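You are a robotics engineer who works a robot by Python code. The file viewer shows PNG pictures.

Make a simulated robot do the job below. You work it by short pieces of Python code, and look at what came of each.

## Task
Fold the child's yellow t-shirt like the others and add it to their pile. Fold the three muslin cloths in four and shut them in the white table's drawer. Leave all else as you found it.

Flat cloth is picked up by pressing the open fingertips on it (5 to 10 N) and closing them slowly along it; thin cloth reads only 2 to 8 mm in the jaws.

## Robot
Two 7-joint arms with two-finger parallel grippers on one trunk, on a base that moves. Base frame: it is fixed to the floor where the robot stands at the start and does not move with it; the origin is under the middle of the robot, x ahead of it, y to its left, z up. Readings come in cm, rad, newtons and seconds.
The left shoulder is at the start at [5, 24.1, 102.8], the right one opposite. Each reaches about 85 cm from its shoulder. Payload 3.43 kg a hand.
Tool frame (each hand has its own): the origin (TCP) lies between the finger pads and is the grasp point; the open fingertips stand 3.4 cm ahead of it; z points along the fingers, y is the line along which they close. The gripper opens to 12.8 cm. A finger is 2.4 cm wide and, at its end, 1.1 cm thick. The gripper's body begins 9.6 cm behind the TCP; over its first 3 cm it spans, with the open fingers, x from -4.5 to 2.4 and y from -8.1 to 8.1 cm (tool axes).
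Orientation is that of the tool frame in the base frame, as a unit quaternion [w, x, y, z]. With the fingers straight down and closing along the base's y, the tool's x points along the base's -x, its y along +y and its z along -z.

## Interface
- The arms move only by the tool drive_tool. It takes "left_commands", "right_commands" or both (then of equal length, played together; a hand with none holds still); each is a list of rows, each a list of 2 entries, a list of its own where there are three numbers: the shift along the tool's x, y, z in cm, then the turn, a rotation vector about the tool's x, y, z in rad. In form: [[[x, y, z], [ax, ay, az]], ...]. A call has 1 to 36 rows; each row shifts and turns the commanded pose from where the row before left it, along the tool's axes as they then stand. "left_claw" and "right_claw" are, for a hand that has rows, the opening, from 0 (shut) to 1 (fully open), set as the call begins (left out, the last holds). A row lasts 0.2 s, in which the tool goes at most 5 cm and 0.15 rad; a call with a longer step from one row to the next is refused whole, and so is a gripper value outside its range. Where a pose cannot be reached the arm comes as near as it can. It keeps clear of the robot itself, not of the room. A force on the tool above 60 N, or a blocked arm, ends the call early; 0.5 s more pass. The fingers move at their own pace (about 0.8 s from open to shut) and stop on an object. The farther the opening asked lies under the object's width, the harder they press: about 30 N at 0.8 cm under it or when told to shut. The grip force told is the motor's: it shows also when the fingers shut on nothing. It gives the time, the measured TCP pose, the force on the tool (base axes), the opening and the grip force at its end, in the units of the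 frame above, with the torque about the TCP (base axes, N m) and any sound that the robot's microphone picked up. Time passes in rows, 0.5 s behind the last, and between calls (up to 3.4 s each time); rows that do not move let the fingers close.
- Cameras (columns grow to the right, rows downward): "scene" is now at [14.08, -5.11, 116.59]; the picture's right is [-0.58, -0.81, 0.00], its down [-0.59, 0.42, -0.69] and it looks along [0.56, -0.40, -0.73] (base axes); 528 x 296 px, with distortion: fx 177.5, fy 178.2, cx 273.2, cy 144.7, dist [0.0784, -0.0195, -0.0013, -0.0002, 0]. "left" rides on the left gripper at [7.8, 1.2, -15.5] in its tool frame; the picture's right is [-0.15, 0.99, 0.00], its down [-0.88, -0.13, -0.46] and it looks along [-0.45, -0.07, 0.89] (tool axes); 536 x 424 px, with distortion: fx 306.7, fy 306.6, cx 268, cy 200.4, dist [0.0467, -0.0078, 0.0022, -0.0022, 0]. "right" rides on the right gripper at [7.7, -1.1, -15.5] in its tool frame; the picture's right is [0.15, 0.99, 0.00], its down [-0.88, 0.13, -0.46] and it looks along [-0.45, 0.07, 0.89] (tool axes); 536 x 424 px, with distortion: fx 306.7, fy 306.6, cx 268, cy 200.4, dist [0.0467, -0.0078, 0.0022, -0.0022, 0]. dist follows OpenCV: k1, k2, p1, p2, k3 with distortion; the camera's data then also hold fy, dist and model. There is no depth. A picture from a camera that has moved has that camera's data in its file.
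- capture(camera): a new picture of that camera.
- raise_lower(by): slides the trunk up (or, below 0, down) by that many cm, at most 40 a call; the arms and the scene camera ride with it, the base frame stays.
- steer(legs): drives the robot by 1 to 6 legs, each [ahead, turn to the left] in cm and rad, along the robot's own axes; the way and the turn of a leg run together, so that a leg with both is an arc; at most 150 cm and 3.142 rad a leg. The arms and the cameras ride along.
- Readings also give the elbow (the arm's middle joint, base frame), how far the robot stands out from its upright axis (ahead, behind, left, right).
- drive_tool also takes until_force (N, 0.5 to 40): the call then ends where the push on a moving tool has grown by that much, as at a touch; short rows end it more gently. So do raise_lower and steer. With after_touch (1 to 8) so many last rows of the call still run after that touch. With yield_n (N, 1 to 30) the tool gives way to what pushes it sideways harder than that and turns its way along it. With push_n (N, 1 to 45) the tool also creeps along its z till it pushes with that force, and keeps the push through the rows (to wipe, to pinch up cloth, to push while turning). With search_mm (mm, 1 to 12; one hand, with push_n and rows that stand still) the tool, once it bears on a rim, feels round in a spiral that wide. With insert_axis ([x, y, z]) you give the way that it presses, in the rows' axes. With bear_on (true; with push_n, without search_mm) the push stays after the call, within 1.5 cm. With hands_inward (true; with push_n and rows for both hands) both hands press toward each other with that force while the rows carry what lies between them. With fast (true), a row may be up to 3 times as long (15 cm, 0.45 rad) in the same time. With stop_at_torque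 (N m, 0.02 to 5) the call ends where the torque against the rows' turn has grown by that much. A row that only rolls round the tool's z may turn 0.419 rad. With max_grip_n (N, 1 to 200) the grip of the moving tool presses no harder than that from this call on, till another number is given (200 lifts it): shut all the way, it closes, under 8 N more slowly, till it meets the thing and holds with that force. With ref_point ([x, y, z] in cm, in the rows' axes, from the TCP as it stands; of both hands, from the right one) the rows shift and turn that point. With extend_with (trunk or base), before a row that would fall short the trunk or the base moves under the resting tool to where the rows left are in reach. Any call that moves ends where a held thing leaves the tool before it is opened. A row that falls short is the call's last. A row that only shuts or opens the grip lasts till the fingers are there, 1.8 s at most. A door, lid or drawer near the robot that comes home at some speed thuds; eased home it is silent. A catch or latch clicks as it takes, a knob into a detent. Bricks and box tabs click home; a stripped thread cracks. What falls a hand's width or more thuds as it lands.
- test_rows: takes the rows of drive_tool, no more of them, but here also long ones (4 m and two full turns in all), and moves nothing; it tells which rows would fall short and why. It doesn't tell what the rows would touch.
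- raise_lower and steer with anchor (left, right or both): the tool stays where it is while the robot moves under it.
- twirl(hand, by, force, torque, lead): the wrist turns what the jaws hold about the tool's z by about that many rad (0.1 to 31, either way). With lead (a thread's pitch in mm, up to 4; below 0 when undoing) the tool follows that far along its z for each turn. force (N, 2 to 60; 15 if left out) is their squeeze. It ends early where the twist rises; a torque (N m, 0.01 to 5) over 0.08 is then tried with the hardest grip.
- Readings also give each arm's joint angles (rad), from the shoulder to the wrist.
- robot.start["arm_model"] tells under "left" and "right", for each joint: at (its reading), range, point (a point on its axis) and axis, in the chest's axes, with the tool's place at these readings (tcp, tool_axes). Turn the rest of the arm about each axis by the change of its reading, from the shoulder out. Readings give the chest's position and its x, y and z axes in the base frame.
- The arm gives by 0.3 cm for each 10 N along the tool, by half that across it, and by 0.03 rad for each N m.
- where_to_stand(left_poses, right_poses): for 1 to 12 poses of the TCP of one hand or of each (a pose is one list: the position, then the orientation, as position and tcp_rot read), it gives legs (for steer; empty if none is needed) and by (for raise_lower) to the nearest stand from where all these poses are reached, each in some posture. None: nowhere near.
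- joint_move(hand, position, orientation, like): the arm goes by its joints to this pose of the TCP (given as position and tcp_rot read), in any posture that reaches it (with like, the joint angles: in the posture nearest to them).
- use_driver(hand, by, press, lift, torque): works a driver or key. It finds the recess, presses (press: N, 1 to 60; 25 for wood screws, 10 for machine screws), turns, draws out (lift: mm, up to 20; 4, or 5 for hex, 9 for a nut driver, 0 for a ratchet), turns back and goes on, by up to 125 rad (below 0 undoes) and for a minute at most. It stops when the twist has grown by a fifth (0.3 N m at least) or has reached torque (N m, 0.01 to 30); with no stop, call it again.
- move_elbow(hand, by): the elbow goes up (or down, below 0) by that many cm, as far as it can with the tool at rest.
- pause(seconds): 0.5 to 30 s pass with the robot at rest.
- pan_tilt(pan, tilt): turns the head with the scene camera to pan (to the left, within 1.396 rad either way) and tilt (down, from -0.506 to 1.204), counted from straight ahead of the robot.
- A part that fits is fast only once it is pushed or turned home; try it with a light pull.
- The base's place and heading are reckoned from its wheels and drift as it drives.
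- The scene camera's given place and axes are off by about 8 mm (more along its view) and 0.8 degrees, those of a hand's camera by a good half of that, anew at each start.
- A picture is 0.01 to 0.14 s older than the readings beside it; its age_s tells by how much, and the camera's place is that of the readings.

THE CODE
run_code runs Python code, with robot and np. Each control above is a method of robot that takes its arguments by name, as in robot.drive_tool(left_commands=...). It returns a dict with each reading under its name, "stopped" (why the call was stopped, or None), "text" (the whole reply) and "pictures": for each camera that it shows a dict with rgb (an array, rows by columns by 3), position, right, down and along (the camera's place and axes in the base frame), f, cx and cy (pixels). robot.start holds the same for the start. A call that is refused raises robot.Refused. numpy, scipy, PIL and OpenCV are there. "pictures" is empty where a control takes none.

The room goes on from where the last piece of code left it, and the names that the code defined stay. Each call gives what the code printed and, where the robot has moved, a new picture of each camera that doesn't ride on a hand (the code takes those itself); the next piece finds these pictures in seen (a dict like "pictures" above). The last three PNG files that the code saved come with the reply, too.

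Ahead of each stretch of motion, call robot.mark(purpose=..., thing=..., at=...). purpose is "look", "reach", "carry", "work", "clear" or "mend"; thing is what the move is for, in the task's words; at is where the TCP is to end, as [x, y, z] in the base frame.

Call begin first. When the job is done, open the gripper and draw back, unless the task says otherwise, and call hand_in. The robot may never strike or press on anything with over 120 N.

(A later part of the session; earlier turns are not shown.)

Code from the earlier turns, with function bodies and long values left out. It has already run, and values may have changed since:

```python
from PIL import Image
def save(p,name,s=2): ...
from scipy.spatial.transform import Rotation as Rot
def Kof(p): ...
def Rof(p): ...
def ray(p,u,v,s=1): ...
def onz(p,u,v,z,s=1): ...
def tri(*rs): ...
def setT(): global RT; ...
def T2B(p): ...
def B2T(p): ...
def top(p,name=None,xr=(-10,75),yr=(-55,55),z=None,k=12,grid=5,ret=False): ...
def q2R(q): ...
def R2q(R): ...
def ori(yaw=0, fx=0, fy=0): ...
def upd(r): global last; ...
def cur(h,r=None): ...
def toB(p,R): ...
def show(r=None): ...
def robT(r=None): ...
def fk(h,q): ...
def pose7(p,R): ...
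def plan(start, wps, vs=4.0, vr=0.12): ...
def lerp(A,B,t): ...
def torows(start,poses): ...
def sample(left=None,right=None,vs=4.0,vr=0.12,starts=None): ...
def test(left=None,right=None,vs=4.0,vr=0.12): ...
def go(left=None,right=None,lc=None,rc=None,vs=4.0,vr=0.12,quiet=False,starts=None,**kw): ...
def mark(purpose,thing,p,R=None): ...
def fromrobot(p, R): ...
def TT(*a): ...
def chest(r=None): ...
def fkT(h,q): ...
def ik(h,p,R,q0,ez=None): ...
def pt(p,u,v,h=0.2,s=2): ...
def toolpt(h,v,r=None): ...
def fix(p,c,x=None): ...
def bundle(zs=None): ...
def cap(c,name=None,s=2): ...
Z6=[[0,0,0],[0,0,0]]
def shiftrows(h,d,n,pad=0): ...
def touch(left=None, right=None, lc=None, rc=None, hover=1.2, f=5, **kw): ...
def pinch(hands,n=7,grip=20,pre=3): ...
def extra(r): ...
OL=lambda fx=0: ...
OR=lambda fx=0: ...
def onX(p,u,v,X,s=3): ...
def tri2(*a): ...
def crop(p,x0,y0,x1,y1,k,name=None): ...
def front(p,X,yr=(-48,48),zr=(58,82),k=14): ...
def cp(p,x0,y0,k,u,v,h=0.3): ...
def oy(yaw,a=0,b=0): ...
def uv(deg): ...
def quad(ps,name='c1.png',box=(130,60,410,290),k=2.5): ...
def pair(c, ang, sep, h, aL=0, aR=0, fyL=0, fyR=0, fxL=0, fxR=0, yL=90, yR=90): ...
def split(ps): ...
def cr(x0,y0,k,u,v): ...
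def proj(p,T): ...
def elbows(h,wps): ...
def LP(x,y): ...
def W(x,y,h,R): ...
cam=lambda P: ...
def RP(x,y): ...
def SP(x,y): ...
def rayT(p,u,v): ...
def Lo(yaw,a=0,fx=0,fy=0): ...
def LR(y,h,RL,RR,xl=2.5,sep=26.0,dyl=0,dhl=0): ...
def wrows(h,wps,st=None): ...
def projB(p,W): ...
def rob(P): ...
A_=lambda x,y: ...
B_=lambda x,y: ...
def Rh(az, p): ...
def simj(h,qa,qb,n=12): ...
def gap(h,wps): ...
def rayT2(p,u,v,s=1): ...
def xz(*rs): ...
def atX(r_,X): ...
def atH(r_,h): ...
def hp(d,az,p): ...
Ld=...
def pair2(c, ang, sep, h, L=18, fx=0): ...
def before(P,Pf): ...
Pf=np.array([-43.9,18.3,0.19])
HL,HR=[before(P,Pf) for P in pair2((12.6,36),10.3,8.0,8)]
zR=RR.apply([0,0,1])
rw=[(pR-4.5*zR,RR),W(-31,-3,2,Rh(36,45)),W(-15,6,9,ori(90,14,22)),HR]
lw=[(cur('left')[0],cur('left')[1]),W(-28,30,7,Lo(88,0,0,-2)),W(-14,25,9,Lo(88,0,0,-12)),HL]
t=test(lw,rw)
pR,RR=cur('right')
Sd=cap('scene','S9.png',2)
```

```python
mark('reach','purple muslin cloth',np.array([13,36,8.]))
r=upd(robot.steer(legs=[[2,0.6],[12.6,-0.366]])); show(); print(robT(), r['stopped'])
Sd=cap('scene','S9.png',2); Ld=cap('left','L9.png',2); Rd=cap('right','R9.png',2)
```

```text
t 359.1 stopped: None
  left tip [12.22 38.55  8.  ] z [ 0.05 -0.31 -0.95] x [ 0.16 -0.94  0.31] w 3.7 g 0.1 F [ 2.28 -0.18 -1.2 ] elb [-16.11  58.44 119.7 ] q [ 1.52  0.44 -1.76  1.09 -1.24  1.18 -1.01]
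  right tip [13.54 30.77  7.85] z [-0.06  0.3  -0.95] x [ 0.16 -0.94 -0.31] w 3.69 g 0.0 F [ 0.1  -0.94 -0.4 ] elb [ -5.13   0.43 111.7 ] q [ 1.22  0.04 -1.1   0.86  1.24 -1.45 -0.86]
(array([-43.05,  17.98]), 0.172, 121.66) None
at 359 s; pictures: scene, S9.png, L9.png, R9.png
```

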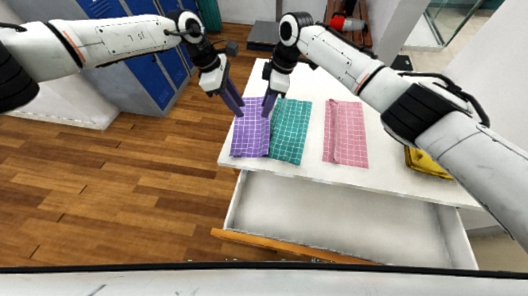

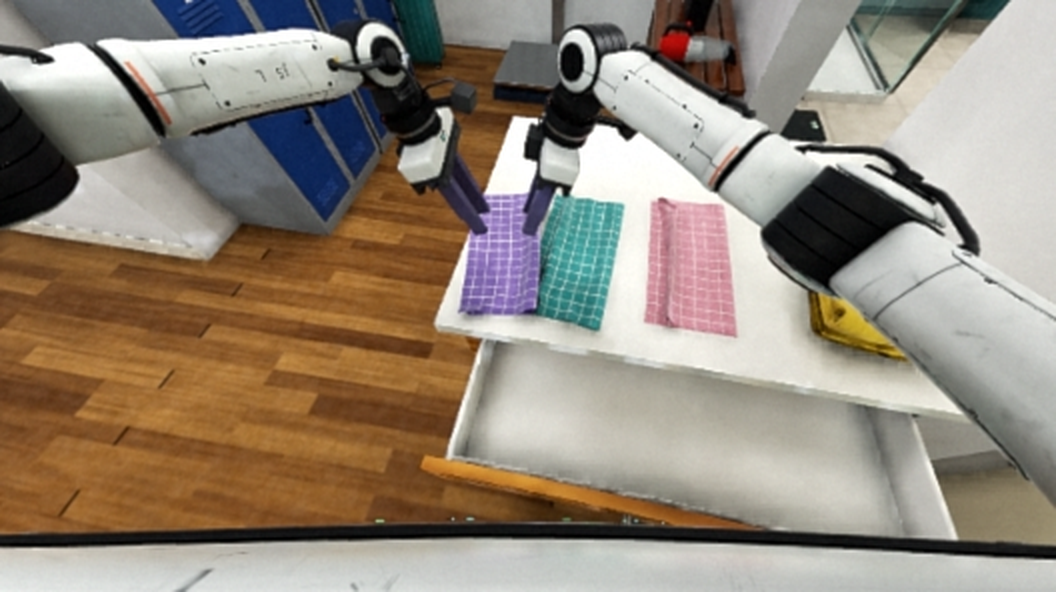

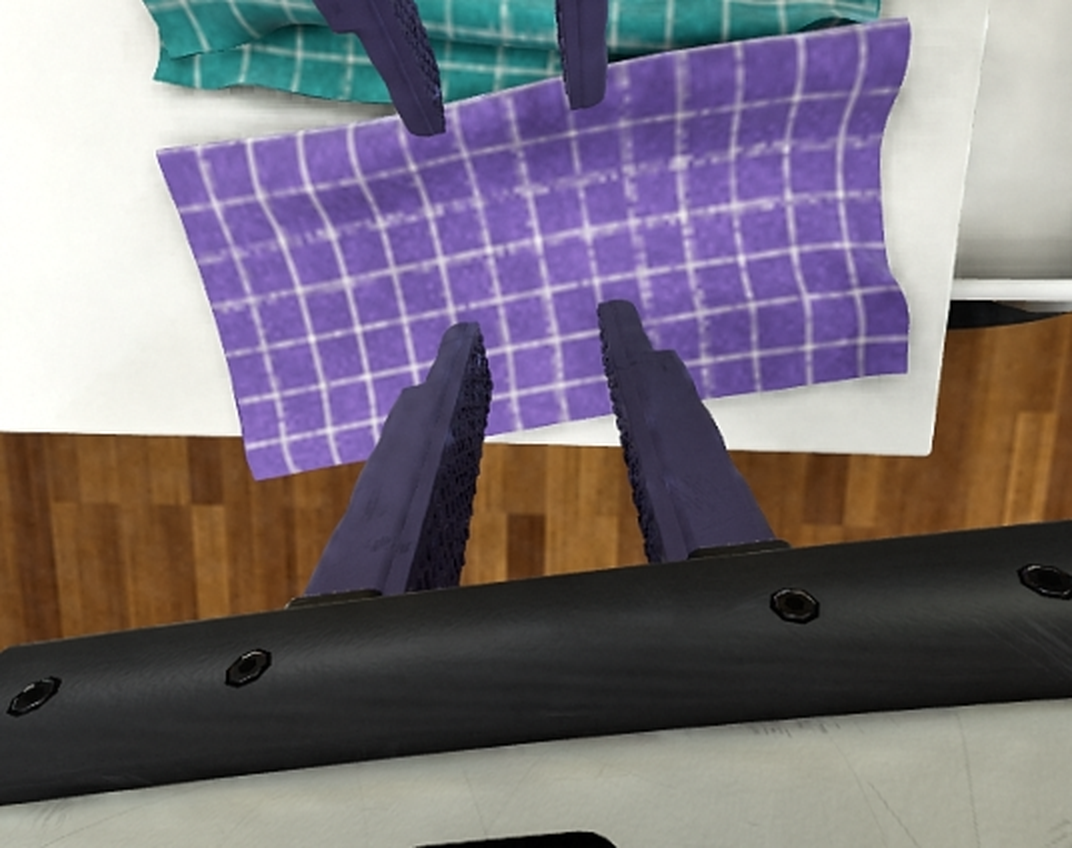

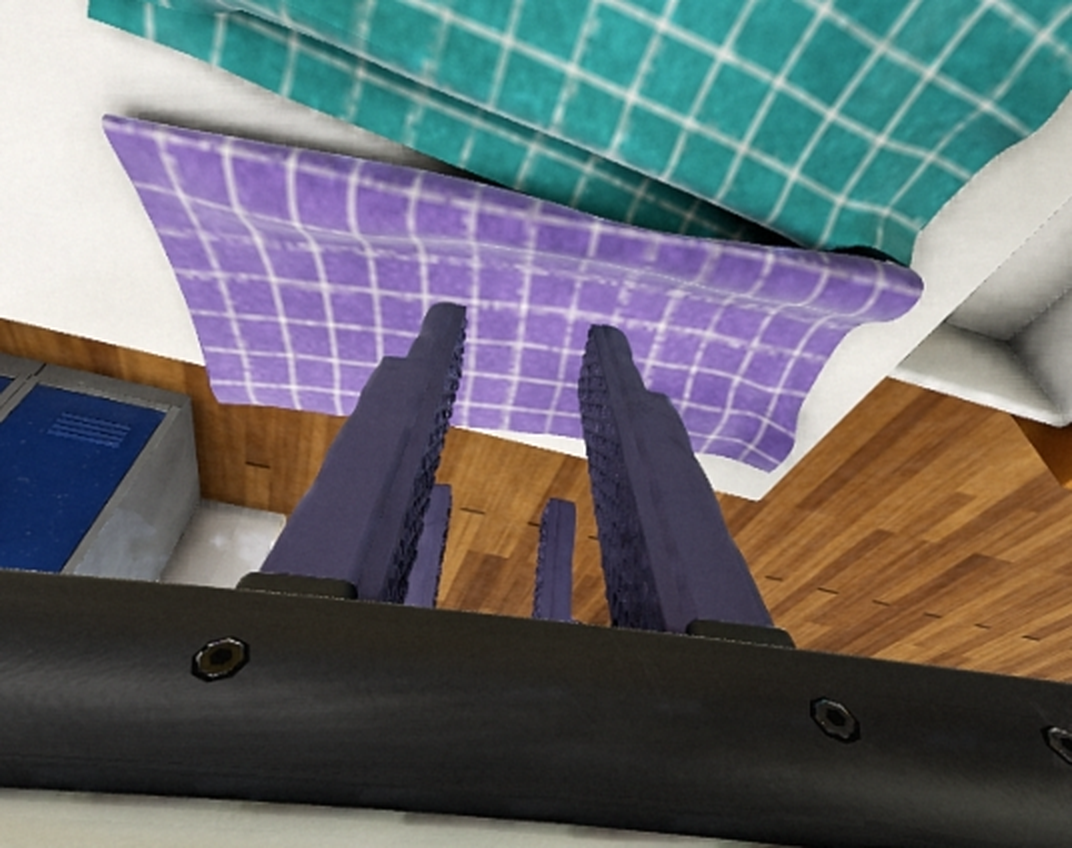

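```python
print('table corner',pt(Ld,930,456,0.22),pt(Ld,985,10,0.22),pt(Sd,437,323,0.22))
print('fascia',[np.round(pt(Sd,u,v,-3),1) for u,v in [(425,456),(421,467),(600,490),(700,512)]])
T_=lambda a,b:tri2((Ld,*a,2),(Rd,*b,2))
ff=T_((157,152),(104,117)); nf=T_((908,20),(921,288)); fo=T_((255,480),(217,403)); no=T_((907,373),(771,472))
for x in (ff,nf,fo,no): print(x)
print('mid crossings',T_((520,141),(532,228)),T_((533,191),(530,280)),T_((539,239),(527,311)))
for h in (-13,-14,-15): print(h,pt(Sd,470,440,h),pt(Sd,490,385,h),pt(Sd,900,520,h),pt(Ld,1060,272,h))
print('side top',tri2((Ld,1000,281,2),(Sd,481,372,2)))
```

```text
table corner [-4.85 43.51] [-4.65 25.36] [-4.76 43.08]
fascia [array([-24. ,  38.7]), array([-25.4,  38.7]), array([-23.8,  13.4]), array([-23.8,   0.2])]
(array([28.69, 31.24,  1.42]), [0.09, 0.09])
(array([-0.3, 26.9,  3.1]), [0.1, 0.1])
(array([25.9 , 45.57,  0.71]), [0.03, 0.03])
(array([-2.77, 39.7 ,  1.48]), [0.02, 0.02])
mid crossings (array([13.71, 30.43,  1.  ]), [0.04, 0.04]) (array([13.11, 32.48,  1.38]), [0.04, 0.04]) (array([12.76, 34.36,  0.95]), [0.04, 0.04])
-13 [-19.54  35.25] [-9.66 34.41] [-17.84 -32.26] [-18.79  34.62]
-14 [-19.4   35.49] [-9.37 34.63] [-17.68 -33.04] [-19.52  34.56]
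-15 [-19.26  35.72] [-9.09 34.85] [-17.51 -33.81] [-20.26  34.5 ]
side top (array([-10.11,  35.19,  -5.14]), [0.4, 0.4])
at 359 s; pictures: none, as the robot has not moved
```

```python
a=np.array(crop(Rd,430,130,536,250,8)); b=np.array(crop(Sd,200,160,306,280,8))
Image.fromarray(np.hstack([a,b])).save('c1.png')
r_=rayT2(Rd,1013,341,2)
for h in (-12,-13,-14,-15,-16): print(h,np.round(atH(r_,h),1), np.round(atH(rayT2(Rd,950,325,2),h),1))
for h in (-4,-5,-6): print('top',h,np.round(atH(rayT2(Rd,1062,420,2),h),1),np.round(atH(rayT2(Rd,890,377,2),h),1))
```

```text
-12 [-22.   34.9 -12. ] [-17.1  35.2 -12. ]
-13 [-23.1  35.4 -13. ] [-18.1  35.7 -13. ]
-14 [-24.2  35.9 -14. ] [-19.   36.2 -14. ]
-15 [-25.3  36.3 -15. ] [-20.   36.6 -15. ]
-16 [-26.4  36.8 -16. ] [-21.   37.1 -16. ]
top -4 [-20.4  34.9  -4. ] [-9.  35.4 -4. ]
top -5 [-21.8  35.5  -5. ] [-10.  36.  -5.]
top -6 [-23.2  36.1  -6. ] [-11.   36.7  -6. ]
at 359 s; pictures: c1.png
```

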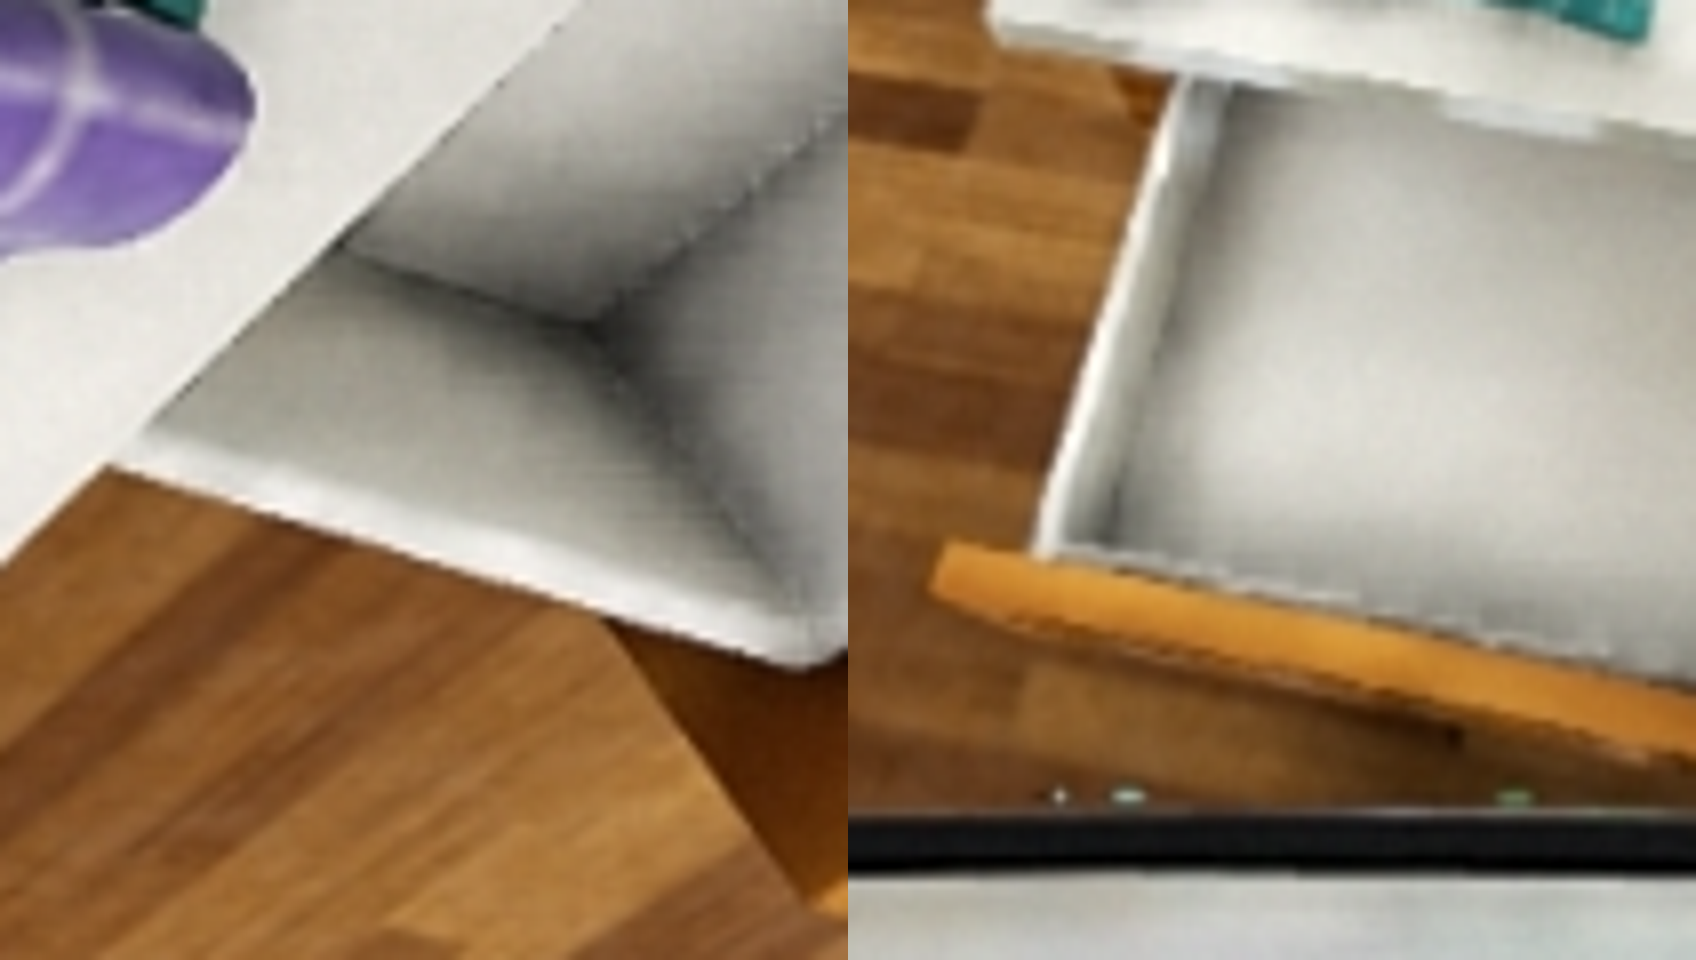

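```python
PL,PR=pair2((12.87,35.95),10.7,8.0,0.7)
t=test([PL],[PR])
mark('reach','purple muslin cloth',*PR)
r=touch([PL],[PR],lc=3.7,rc=3.7,hover=1.3,vs=2.5); show()
La=cap('left'); Ra=cap('right')
mark('work','purple muslin cloth',*PR)
r=pinch(['left','right'],n=7,pre=3)
Lb=cap('left'); Rb=cap('right'); quad([La,Ra,Lb,Rb],box=(90,0,450,290),k=2)
```

```text
2 rows: every row is in reach
   ["left joints allow a turn about the tool's z of: [1.92, -4.189]", "right joints allow a turn about the tool's z of: [4.014, -1.92]", 'the trunk leant on something, up to 17 N']
t 361.6 stopped: stopped in row 5 (left hand): the force on the tool changed by as much as was asked; the commanded pose now lies on the row's line, as far along as the tool got
  left tip [12.17 39.89  0.85] z [ 0.06 -0.3  -0.95] x [ 0.18 -0.93  0.31] w 3.7 g 0.0 F [ 0.23 -0.99  1.  ] elb [-16.19  57.64 115.8 ] q [ 1.38  0.41 -1.77  0.98 -1.27  1.09 -1.09]
  right tip [13.59 32.14  0.74] z [-0.06  0.3  -0.95] x [ 0.18 -0.93 -0.31] w 3.68 g 0.1 F [-0.47 -0.65  0.6 ] elb [ -6.7    3.67 109.8 ] q [ 1.15 -0.08 -1.11  0.62  1.2  -1.31 -1.  ]
   ["left joints allow a turn about the tool's z of: [1.92, -4.189]", "right joints allow a turn about the tool's z of: [4.014, -1.92]", 'the trunk leant on something, up to 14 N', "stopped in row 5 (left hand): the force on the tool changed by as much as was asked; the commanded pose now lies on the row's line, as far along as the tool got"]
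t 361.6 stopped: stopped in row 5 (left hand): the force on the tool changed by as much as was asked; the commanded pose now lies on the row's line, as far along as the tool got
  left tip [12.17 39.89  0.85] z [ 0.06 -0.3  -0.95] x [ 0.18 -0.93  0.31] w 3.7 g 0.0 F [ 0.23 -0.99  1.  ] elb [-16.19  57.64 115.8 ] q [ 1.38  0.41 -1.77  0.98 -1.27  1.09 -1.09]
  right tip [13.59 32.14  0.74] z [-0.06  0.3  -0.95] x [ 0.18 -0.93 -0.31] w 3.68 g 0.1 F [-0.47 -0.65  0.6 ] elb [ -6.7    3.67 109.8 ] q [ 1.15 -0.08 -1.11  0.62  1.2  -1.31 -1.  ]
   ['the trunk leant on something, up to 5 N']
t 364.9 stopped: None
  left tip [12.25 39.74  0.83] z [ 0.07 -0.3  -0.95] x [ 0.18 -0.93  0.31] w 0.33 g 18.3 F [ 1.3  -1.17  5.5 ] elb [-16.28  57.59 115.8 ] q [ 1.38  0.42 -1.77  0.99 -1.28  1.07 -1.08]
  right tip [13.61 32.24  0.73] z [-0.06  0.3  -0.95] x [ 0.18 -0.93 -0.31] w 0.35 g 18.1 F [-1.47  0.1   8.1 ] elb [ -6.86   4.04 110.  ] q [ 1.15 -0.09 -1.11  0.59  1.2  -1.31 -1.02]
at 365 s; pictures: scene, c1.png
```

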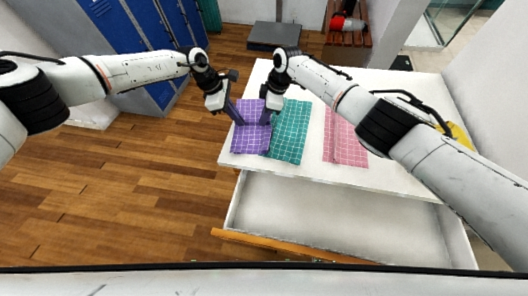

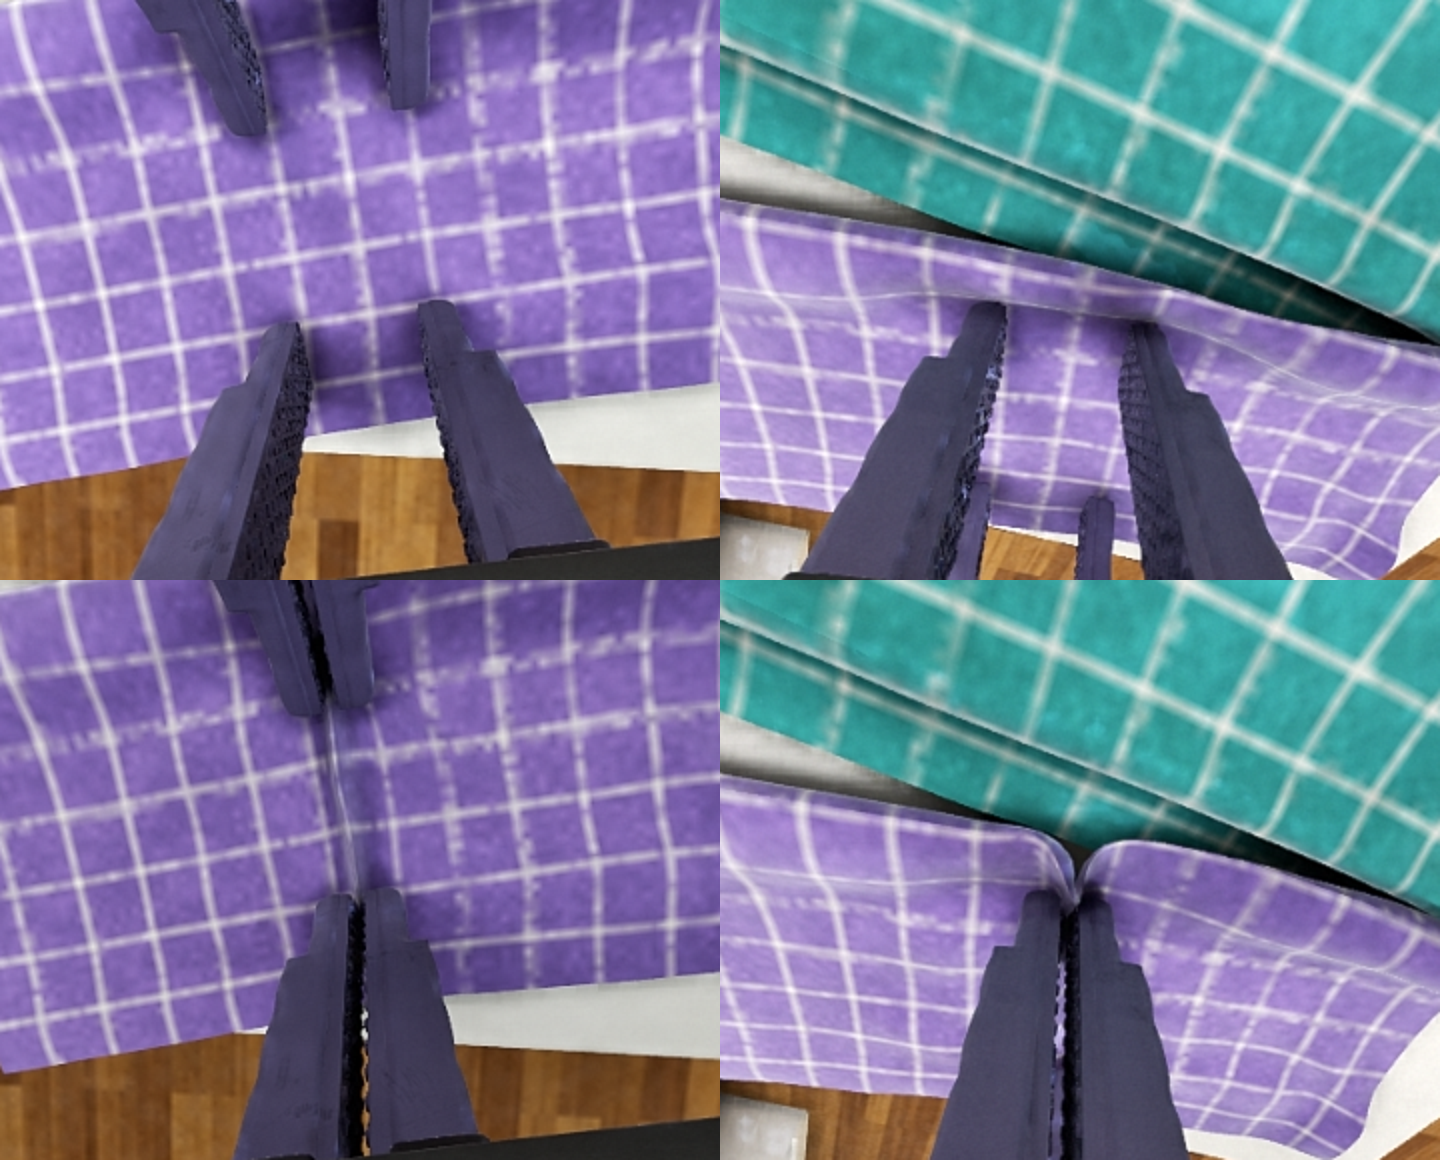

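```python
lw,rw=split([pair2((12.6,35.9),10.7,7.8,7),pair2((11,35.3),9,7.8,16)])
mark('work','purple muslin cloth',*rw[-1])
r=go(lw,rw,vs=2.2)
mark('carry','purple muslin cloth',np.array([7,28,16.]))
r=upd(robot.steer(legs=[[-4,-0.08]])); show(); extra(r); print(robT())
Sd=cap('scene','S9.png',2); Ld=cap('left','L9.png',1); Rd=cap('right','R9.png',1)
```

```text
t 367.0 stopped: None
  left tip [10.45 39.11 15.55] z [ 0.04 -0.31 -0.95] x [ 0.15 -0.94  0.31] w 0.32 g 18.3 F [ 1.7  -2.31  0.5 ] elb [-17.59  60.51 123.1 ] q [ 1.63  0.53 -1.7   1.23 -1.23  1.31 -0.94]
  right tip [11.6  31.38 15.61] z [-0.05  0.31 -0.95] x [ 0.15 -0.94 -0.31] w 0.34 g 18.5 F [-0.57  1.28 -1.9 ] elb [ -4.31  -0.41 114.  ] q [ 1.29  0.07 -1.03  1.03  1.26 -1.6  -0.7 ]
   ["left joints allow a turn about the tool's z of: [2.094, -4.189]", "right joints allow a turn about the tool's z of: [3.84, -2.269]", 'the trunk leant on something, up to 9 N']
t 368.4 stopped: None
  left tip [ 8.09 34.25 15.51] z [ 0.02 -0.31 -0.95] x [ 0.07 -0.95  0.31] w 0.32 g 17.8 F [ 0.36 -2.25  0.1 ] elb [-18.24  57.81 123.1 ] q [ 1.63  0.53 -1.7   1.23 -1.23  1.31 -0.94]
  right tip [ 8.63 26.47 15.54] z [-0.02  0.31 -0.95] x [ 0.07 -0.95 -0.31] w 0.34 g 18.9 F [ 0.31  1.02 -1.4 ] elb [ -9.79  -4.08 114.  ] q [ 1.29  0.07 -1.03  1.04  1.25 -1.6  -0.69]
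(array([-47.46,  16.96]), 0.09499999999999997, 121.71)
at 369 s; pictures: scene, S9.png, L9.png, R9.png
```

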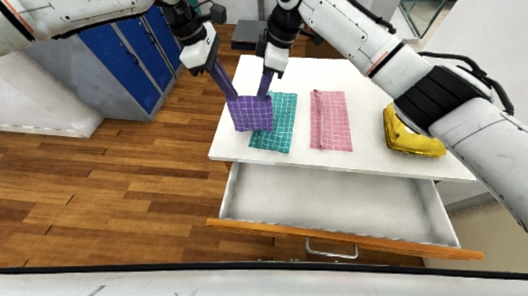

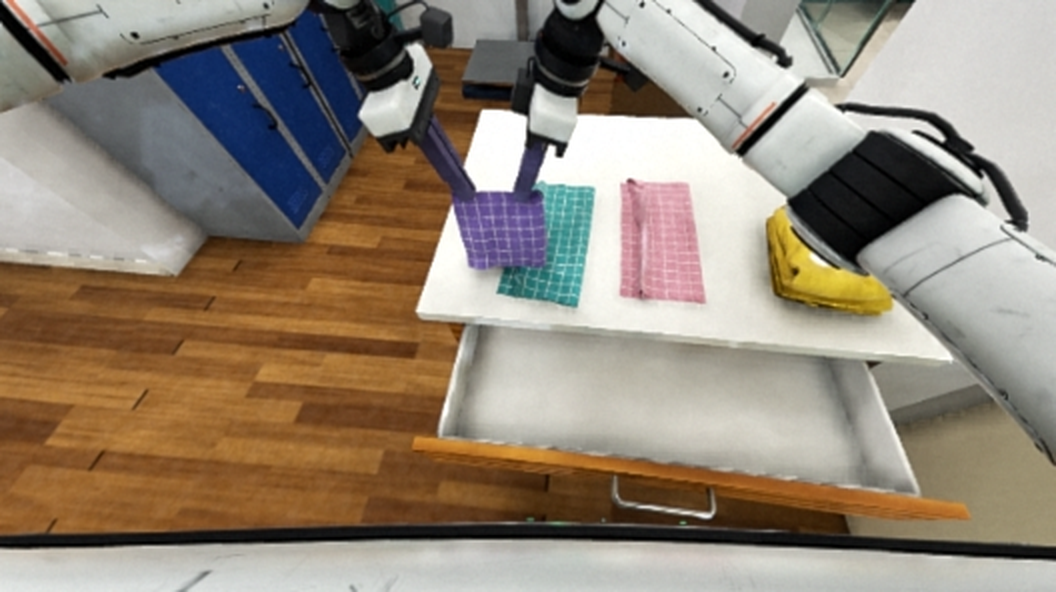

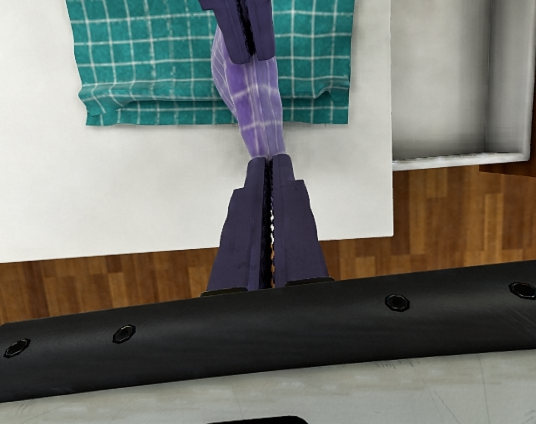

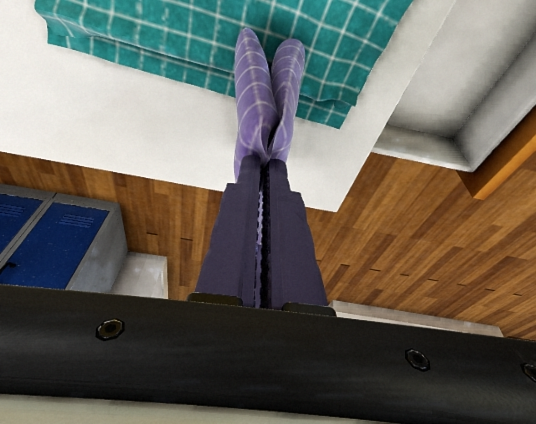

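```python
Sd=cap('scene'); Ld=cap('left'); Rd=cap('right')
print('table corner',pt(Ld,393,234,0.22,1),pt(Sd,417,312,0.22),'bar',[np.round(pt(Sd,u,v,-7.9),1) for u,v in [(617,503),(713,517)]])
print('fascia',[np.round(pt(Sd,u,v,-3),1) for u,v in [(415,437),(413,448),(965,504),(970,518)]])
Image.fromarray(np.hstack([np.array(crop(Ld,420,80,536,200,7)),np.array(crop(Rd,380,80,496,200,7))])).save('c1.png')
print('low corners',tri2((Sd,547,264,2),(Rd,297,40,1)))
```

```text
table corner [-4.94 43.3 ] [-5.07 43.38] bar [array([-29.1,   8.2]), array([-29.2,  -5.3])]
fascia [array([-24. ,  38.8]), array([-25.5,  38.6]), array([-24. , -35.7]), array([-25.6, -35.5])]
low corners (array([ 6.93, 22.47,  0.95]), [0.34, 0.34])
at 370 s; pictures: c1.png
```

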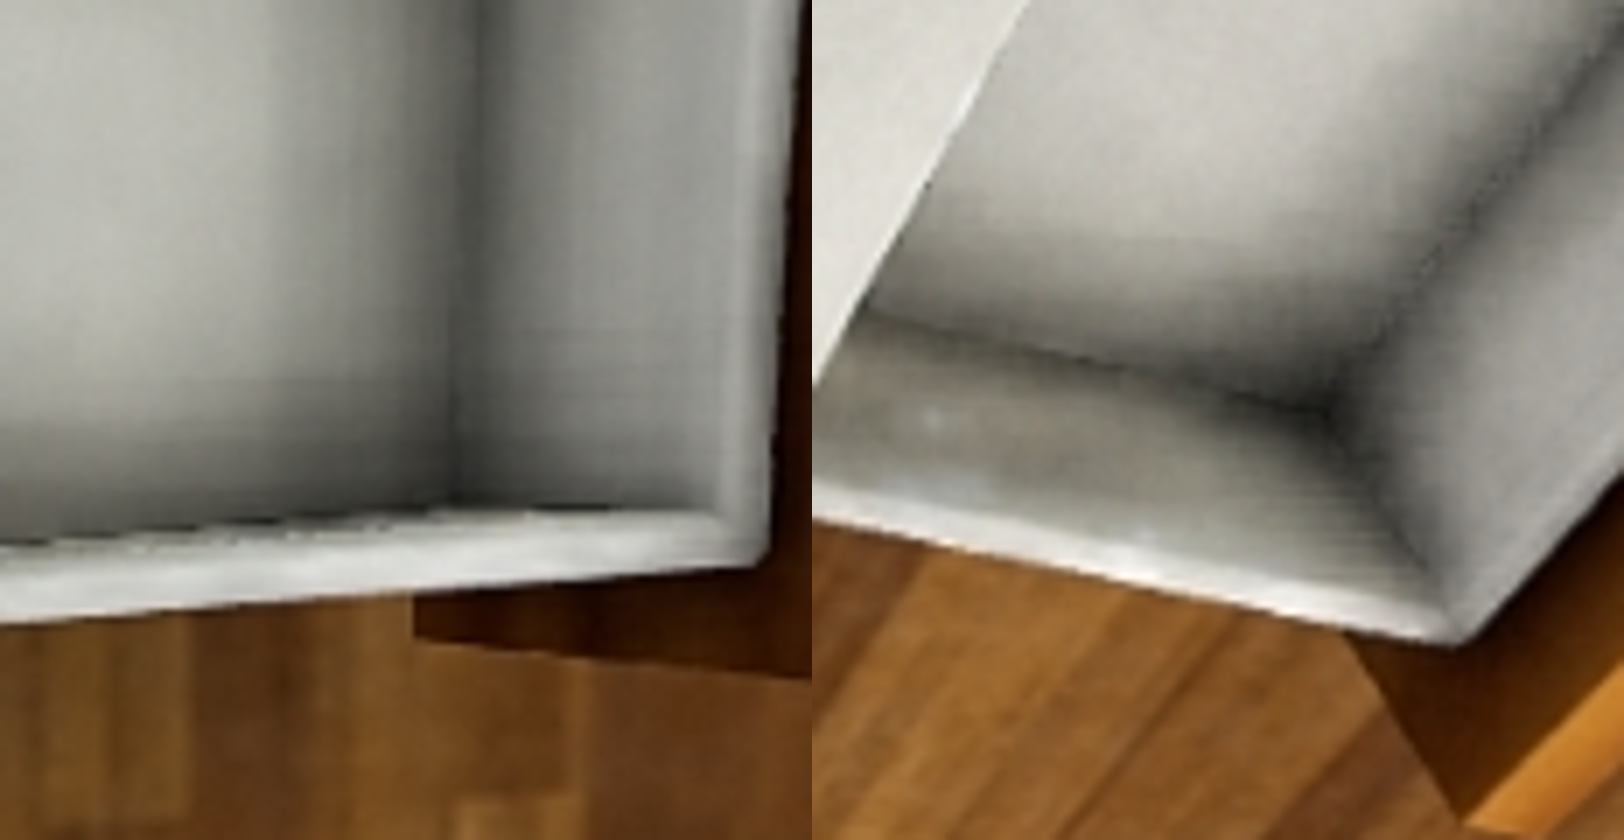

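```python
A_=lambda x,y:(Ld,420+x/7,80+y/7,1); B_=lambda x,y:(Rd,380+(x-812)/7,80+y/7,1)
print('floor corner',tri2(A_(453,505),B_(1332,412)),'rim inner',tri2(A_(715,515),B_(1438,600)),'rim outer',tri2(A_(765,560),B_(1455,645)))
rl=rayT2(*A_(453,505)); rr=rayT2(*B_(1332,412))
for X in (-22.5,-23,-23.5): print(X,np.round(atX(rl,X),1),np.round(atX(rr,X),1))
crop(Sd,220,85,290,145,12,'c1.png'); crop(Rd,215,10,325,190,5,'c2.png')
for u,v in [(297,40),(246,27)]:
    print([np.round(atH(rayT2(Rd,u,v),h),1) for h in (1.5,2.5,3.5)])
for u,v in [(547,264),(471,267)]:
    print([np.round(atH(rayT2(Sd,u,v,2),h),1) for h in (1.5,2.5,3.5)])
```

```text
floor corner (array([-22.56,  35.27, -12.28]), [0.04, 0.04]) rim inner (array([-22.67,  35.54,  -5.78]), [0.21, 0.21]) rim outer (array([-23.51,  36.38,  -5.61]), [0.13, 0.13])
-22.5 [-22.5  35.3 -12.3] [-22.5  35.2 -12.1]
-23 [-23.   35.3 -13.1] [-23.   35.5 -12.8]
-23.5 [-23.5  35.4 -13.9] [-23.5  35.8 -13.4]
[array([ 7.1, 22.7,  1.5]), array([ 7.2, 22.3,  2.5]), array([ 7.3, 22. ,  3.5])]
[array([11.5, 22.7,  1.5]), array([11.5, 22.4,  2.5]), array([11.5, 22.1,  3.5])]
[array([ 6.4, 22.1,  1.5]), array([ 5.6, 22. ,  2.5]), array([ 4.9, 21.9,  3.5])]
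[array([ 4.3, 35.8,  1.5]), array([ 3.6, 35.5,  2.5]), array([ 2.9, 35.2,  3.5])]
at 370 s; pictures: c1.png, c2.png
```

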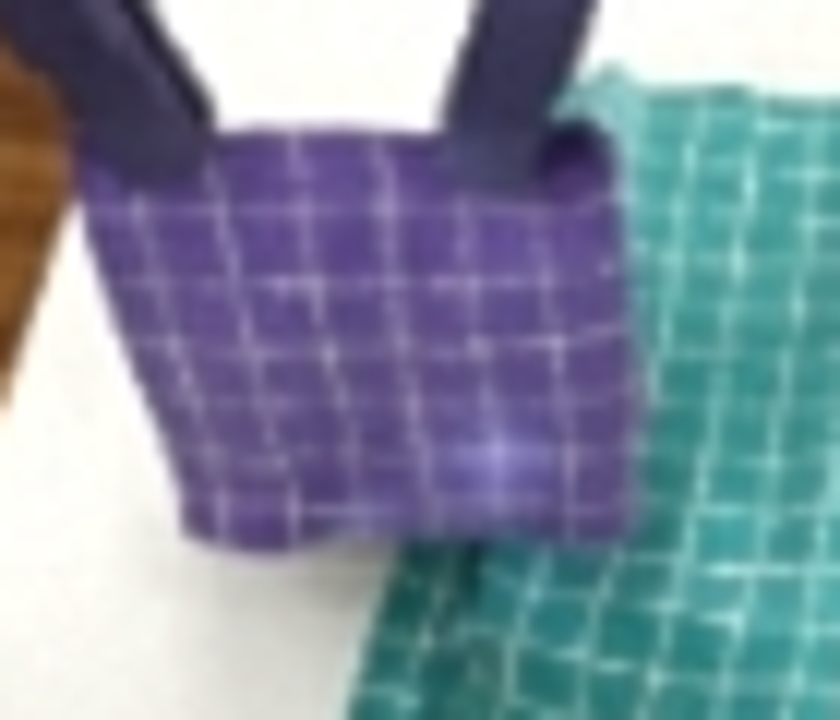

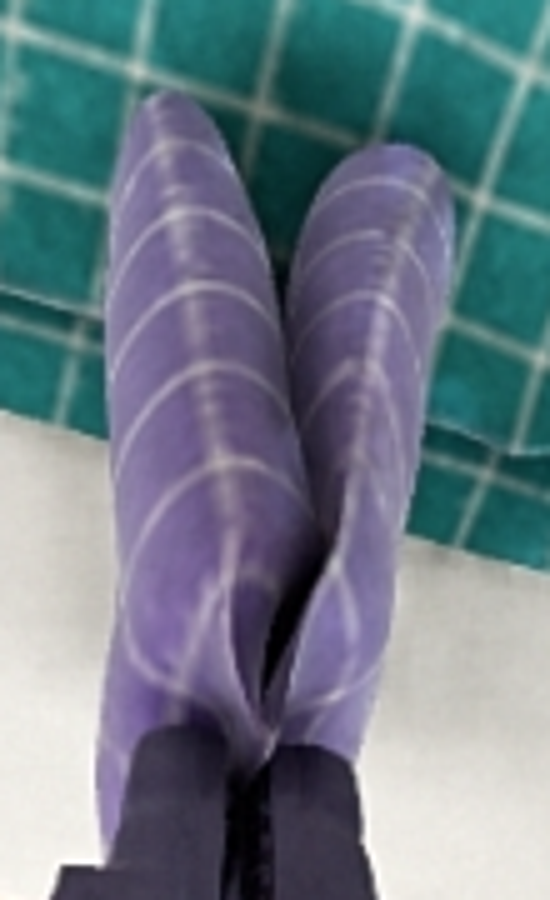

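```python
def lay(Y,sep,L=18):
    A=[(-12,14.5,-5),(-27,12.3,-18),(-30.3,10.5,-22),(-30.3,7.3,-22)]
    B=[(-26,4.3,-20),(-20,1.3,-14),(-15,-2,-4),(-11.5,-5.5,3),(-9.5,-8,7),(-8.3,-9.6,9)]
    f=lambda Q:split([pair2((x,Y),0,sep,h,L,fx) for x,h,fx in Q])
    return f(A),f(B)
(la,ra),(lb,rb_)=lay(23.5,7.8)
t=test(la,ra); t=test(la+lb,ra+rb_)
```

```text
11 rows: every row is in reach
18 rows: every row is in reach
at 370 s; pictures: scene
```

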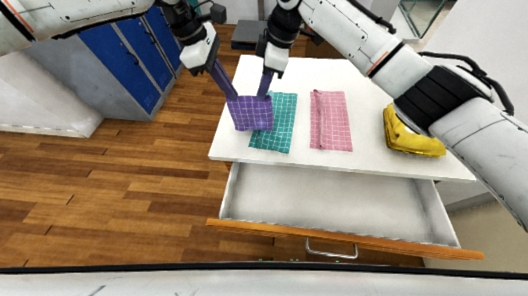

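```python
mark('carry','purple muslin cloth',*ra[-1])
r=go(la,ra,vs=3.0)
Sd=cap('scene','S9.png',2); Ld=cap('left','L9.png',1); Rd=cap('right','R9.png',1)
```

```text
t 373.7 stopped: None
  left tip [-30.39  27.34   7.33] z [-0.36 -0.31 -0.88] x [ 0.12 -0.95  0.29] w 0.31 g 18.2 F [-0.19 -0.31 -0.4 ] elb [-24.01  64.53 119.1 ] q [ 1.49  0.81 -1.94  2.37 -1.49  1.04 -0.16]
  right tip [-30.34  19.56   7.2 ] z [-0.35  0.31 -0.88] x [-0.11 -0.95 -0.29] w 0.34 g 18.9 F [-0.08  1.39 -0.4 ] elb [-19.23 -17.21 101.  ] q [ 0.73  0.47 -1.25  2.31  1.24 -1.57  0.23]
   ["left joints allow a turn about the tool's z of: [2.793, -3.142]", "right joints allow a turn about the tool's z of: [2.967, -3.316]"]
at 374 s; pictures: scene, S9.png, L9.png, R9.png
```

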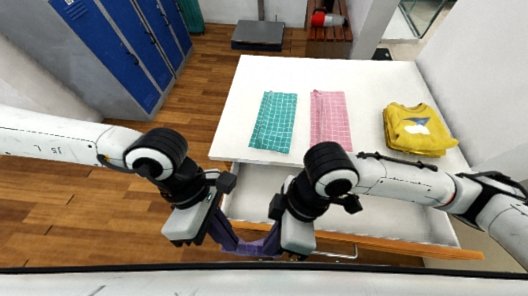

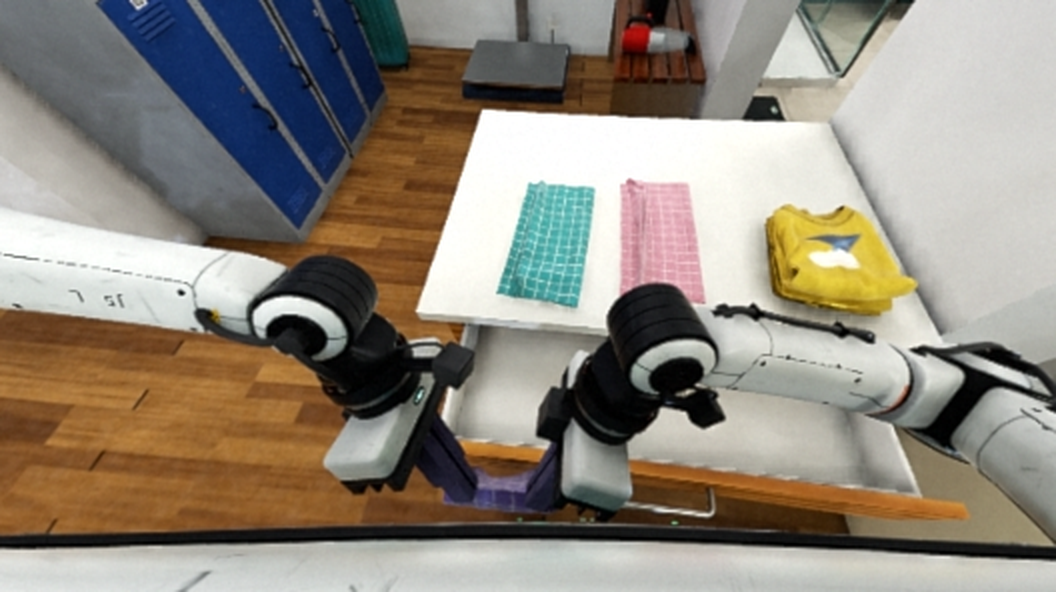

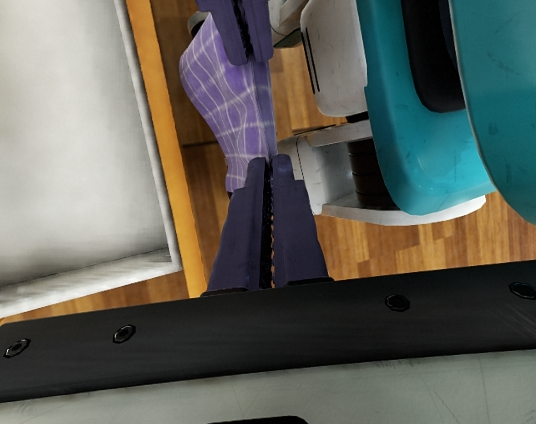

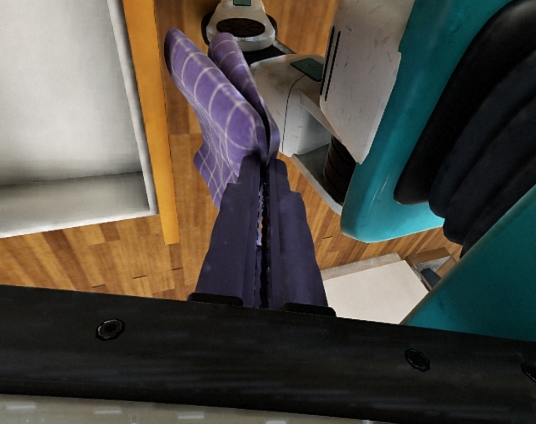

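```python
mark('carry','purple muslin cloth',*rb_[-1])
r=go(lb,rb_,vs=1.8)
Sd=cap('scene','S9.png',2); Ld=cap('left','L9.png',1); Rd=cap('right','R9.png',1)
```

```text
t 377.7 stopped: None
  left tip [-8.22 27.45 -9.59] z [ 0.15 -0.31 -0.94] x [-0.05 -0.95  0.31] w 0.29 g 17.7 F [ 1.38 -1.35  0.3 ] elb [-21.39  59.46 111.7 ] q [ 1.22  0.59 -2.02  1.76 -2.12  0.69 -0.27]
  right tip [-8.33 19.61 -9.64] z [ 0.15  0.31 -0.94] x [ 0.05 -0.95 -0.3 ] w 0.33 g 18.1 F [-0.21  0.46 -0.2 ] elb [-20.4 -17.3 100. ] q [ 0.68  0.48 -1.38  1.76  0.68 -1.13 -0.23]
   ["left joints allow a turn about the tool's z of: [3.316, -4.363]", "right joints allow a turn about the tool's z of: [3.142, -3.84]"]
at 378 s; pictures: scene, S9.png, L9.png, R9.png
```

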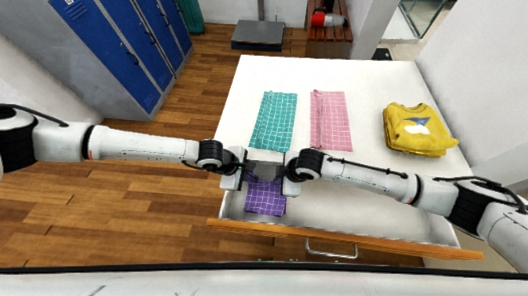

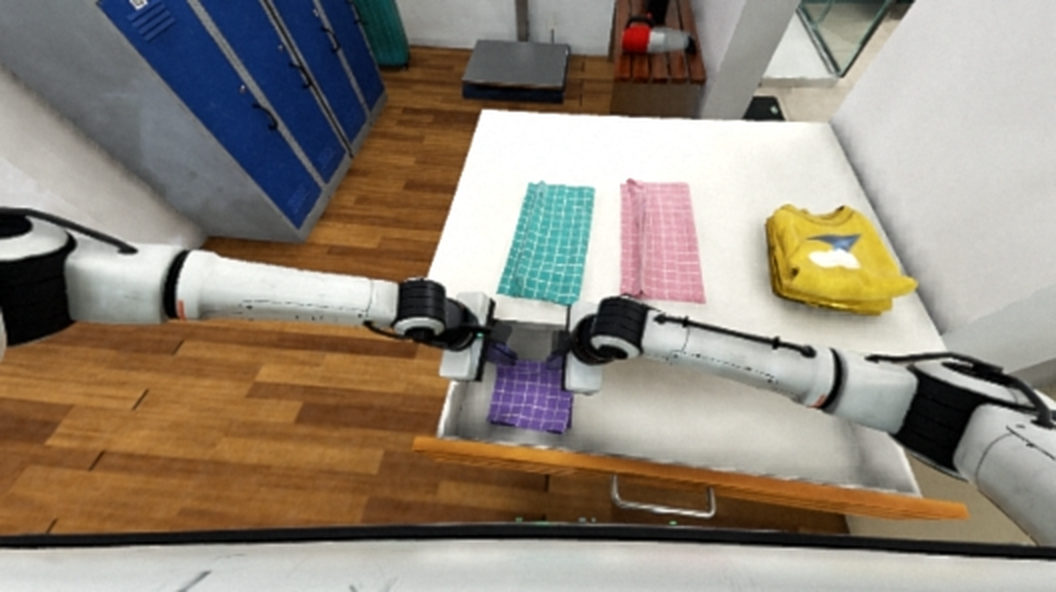

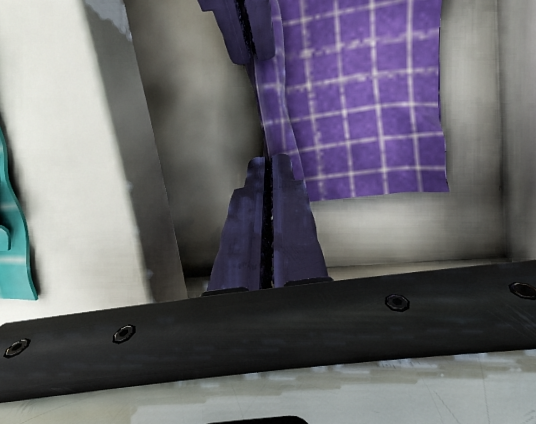

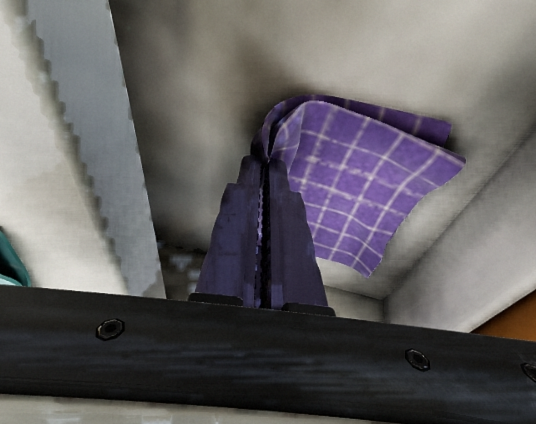

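```python
Q=[(-8.0,-10.0,12),(-8.0,-10.0,12),(-7.8,-10.0,14),(-7.9,-8.3,15),(-8.6,-6.3,15),(-10,-3,12),(-10.5,1,8),(-9.5,5,4)]
ps=[pair2((x,23.5),0,7.8,h,18,fx) for x,h,fx in Q]; lws,rws=split(ps)
mark('clear','purple muslin cloth',*rws[-1])
r=upd(robot.drive_tool(left_commands=wrows('left',lws),right_commands=wrows('right',rws),left_claw=2.4/12.8,right_claw=2.4/12.8)); show(); extra(r)
Sd=cap('scene','S9.png',2); Ld=cap('left','L9.png',2); Rd=cap('right','R9.png',2)
```

```text
t 380.3 stopped: None
  left tip [-9.55 27.42  4.99] z [ 0.07 -0.31 -0.95] x [-0.02 -0.95  0.31] w 2.39 g 0.1 F [ 0.2  -0.68 -0.1 ] elb [-21.72  62.38 119.7 ] q [ 1.52  0.71 -1.89  2.04 -1.75  0.95 -0.32]
  right tip [-9.5  19.5   4.97] z [ 0.07  0.31 -0.95] x [ 0.02 -0.95 -0.31] w 2.43 g 0.0 F [-0.93  0.35 -0.5 ] elb [-16.88 -17.8  103.9 ] q [ 0.86  0.5  -1.19  2.04  0.98 -1.5  -0.14]
at 380 s; pictures: scene, S9.png, L9.png, R9.png
```

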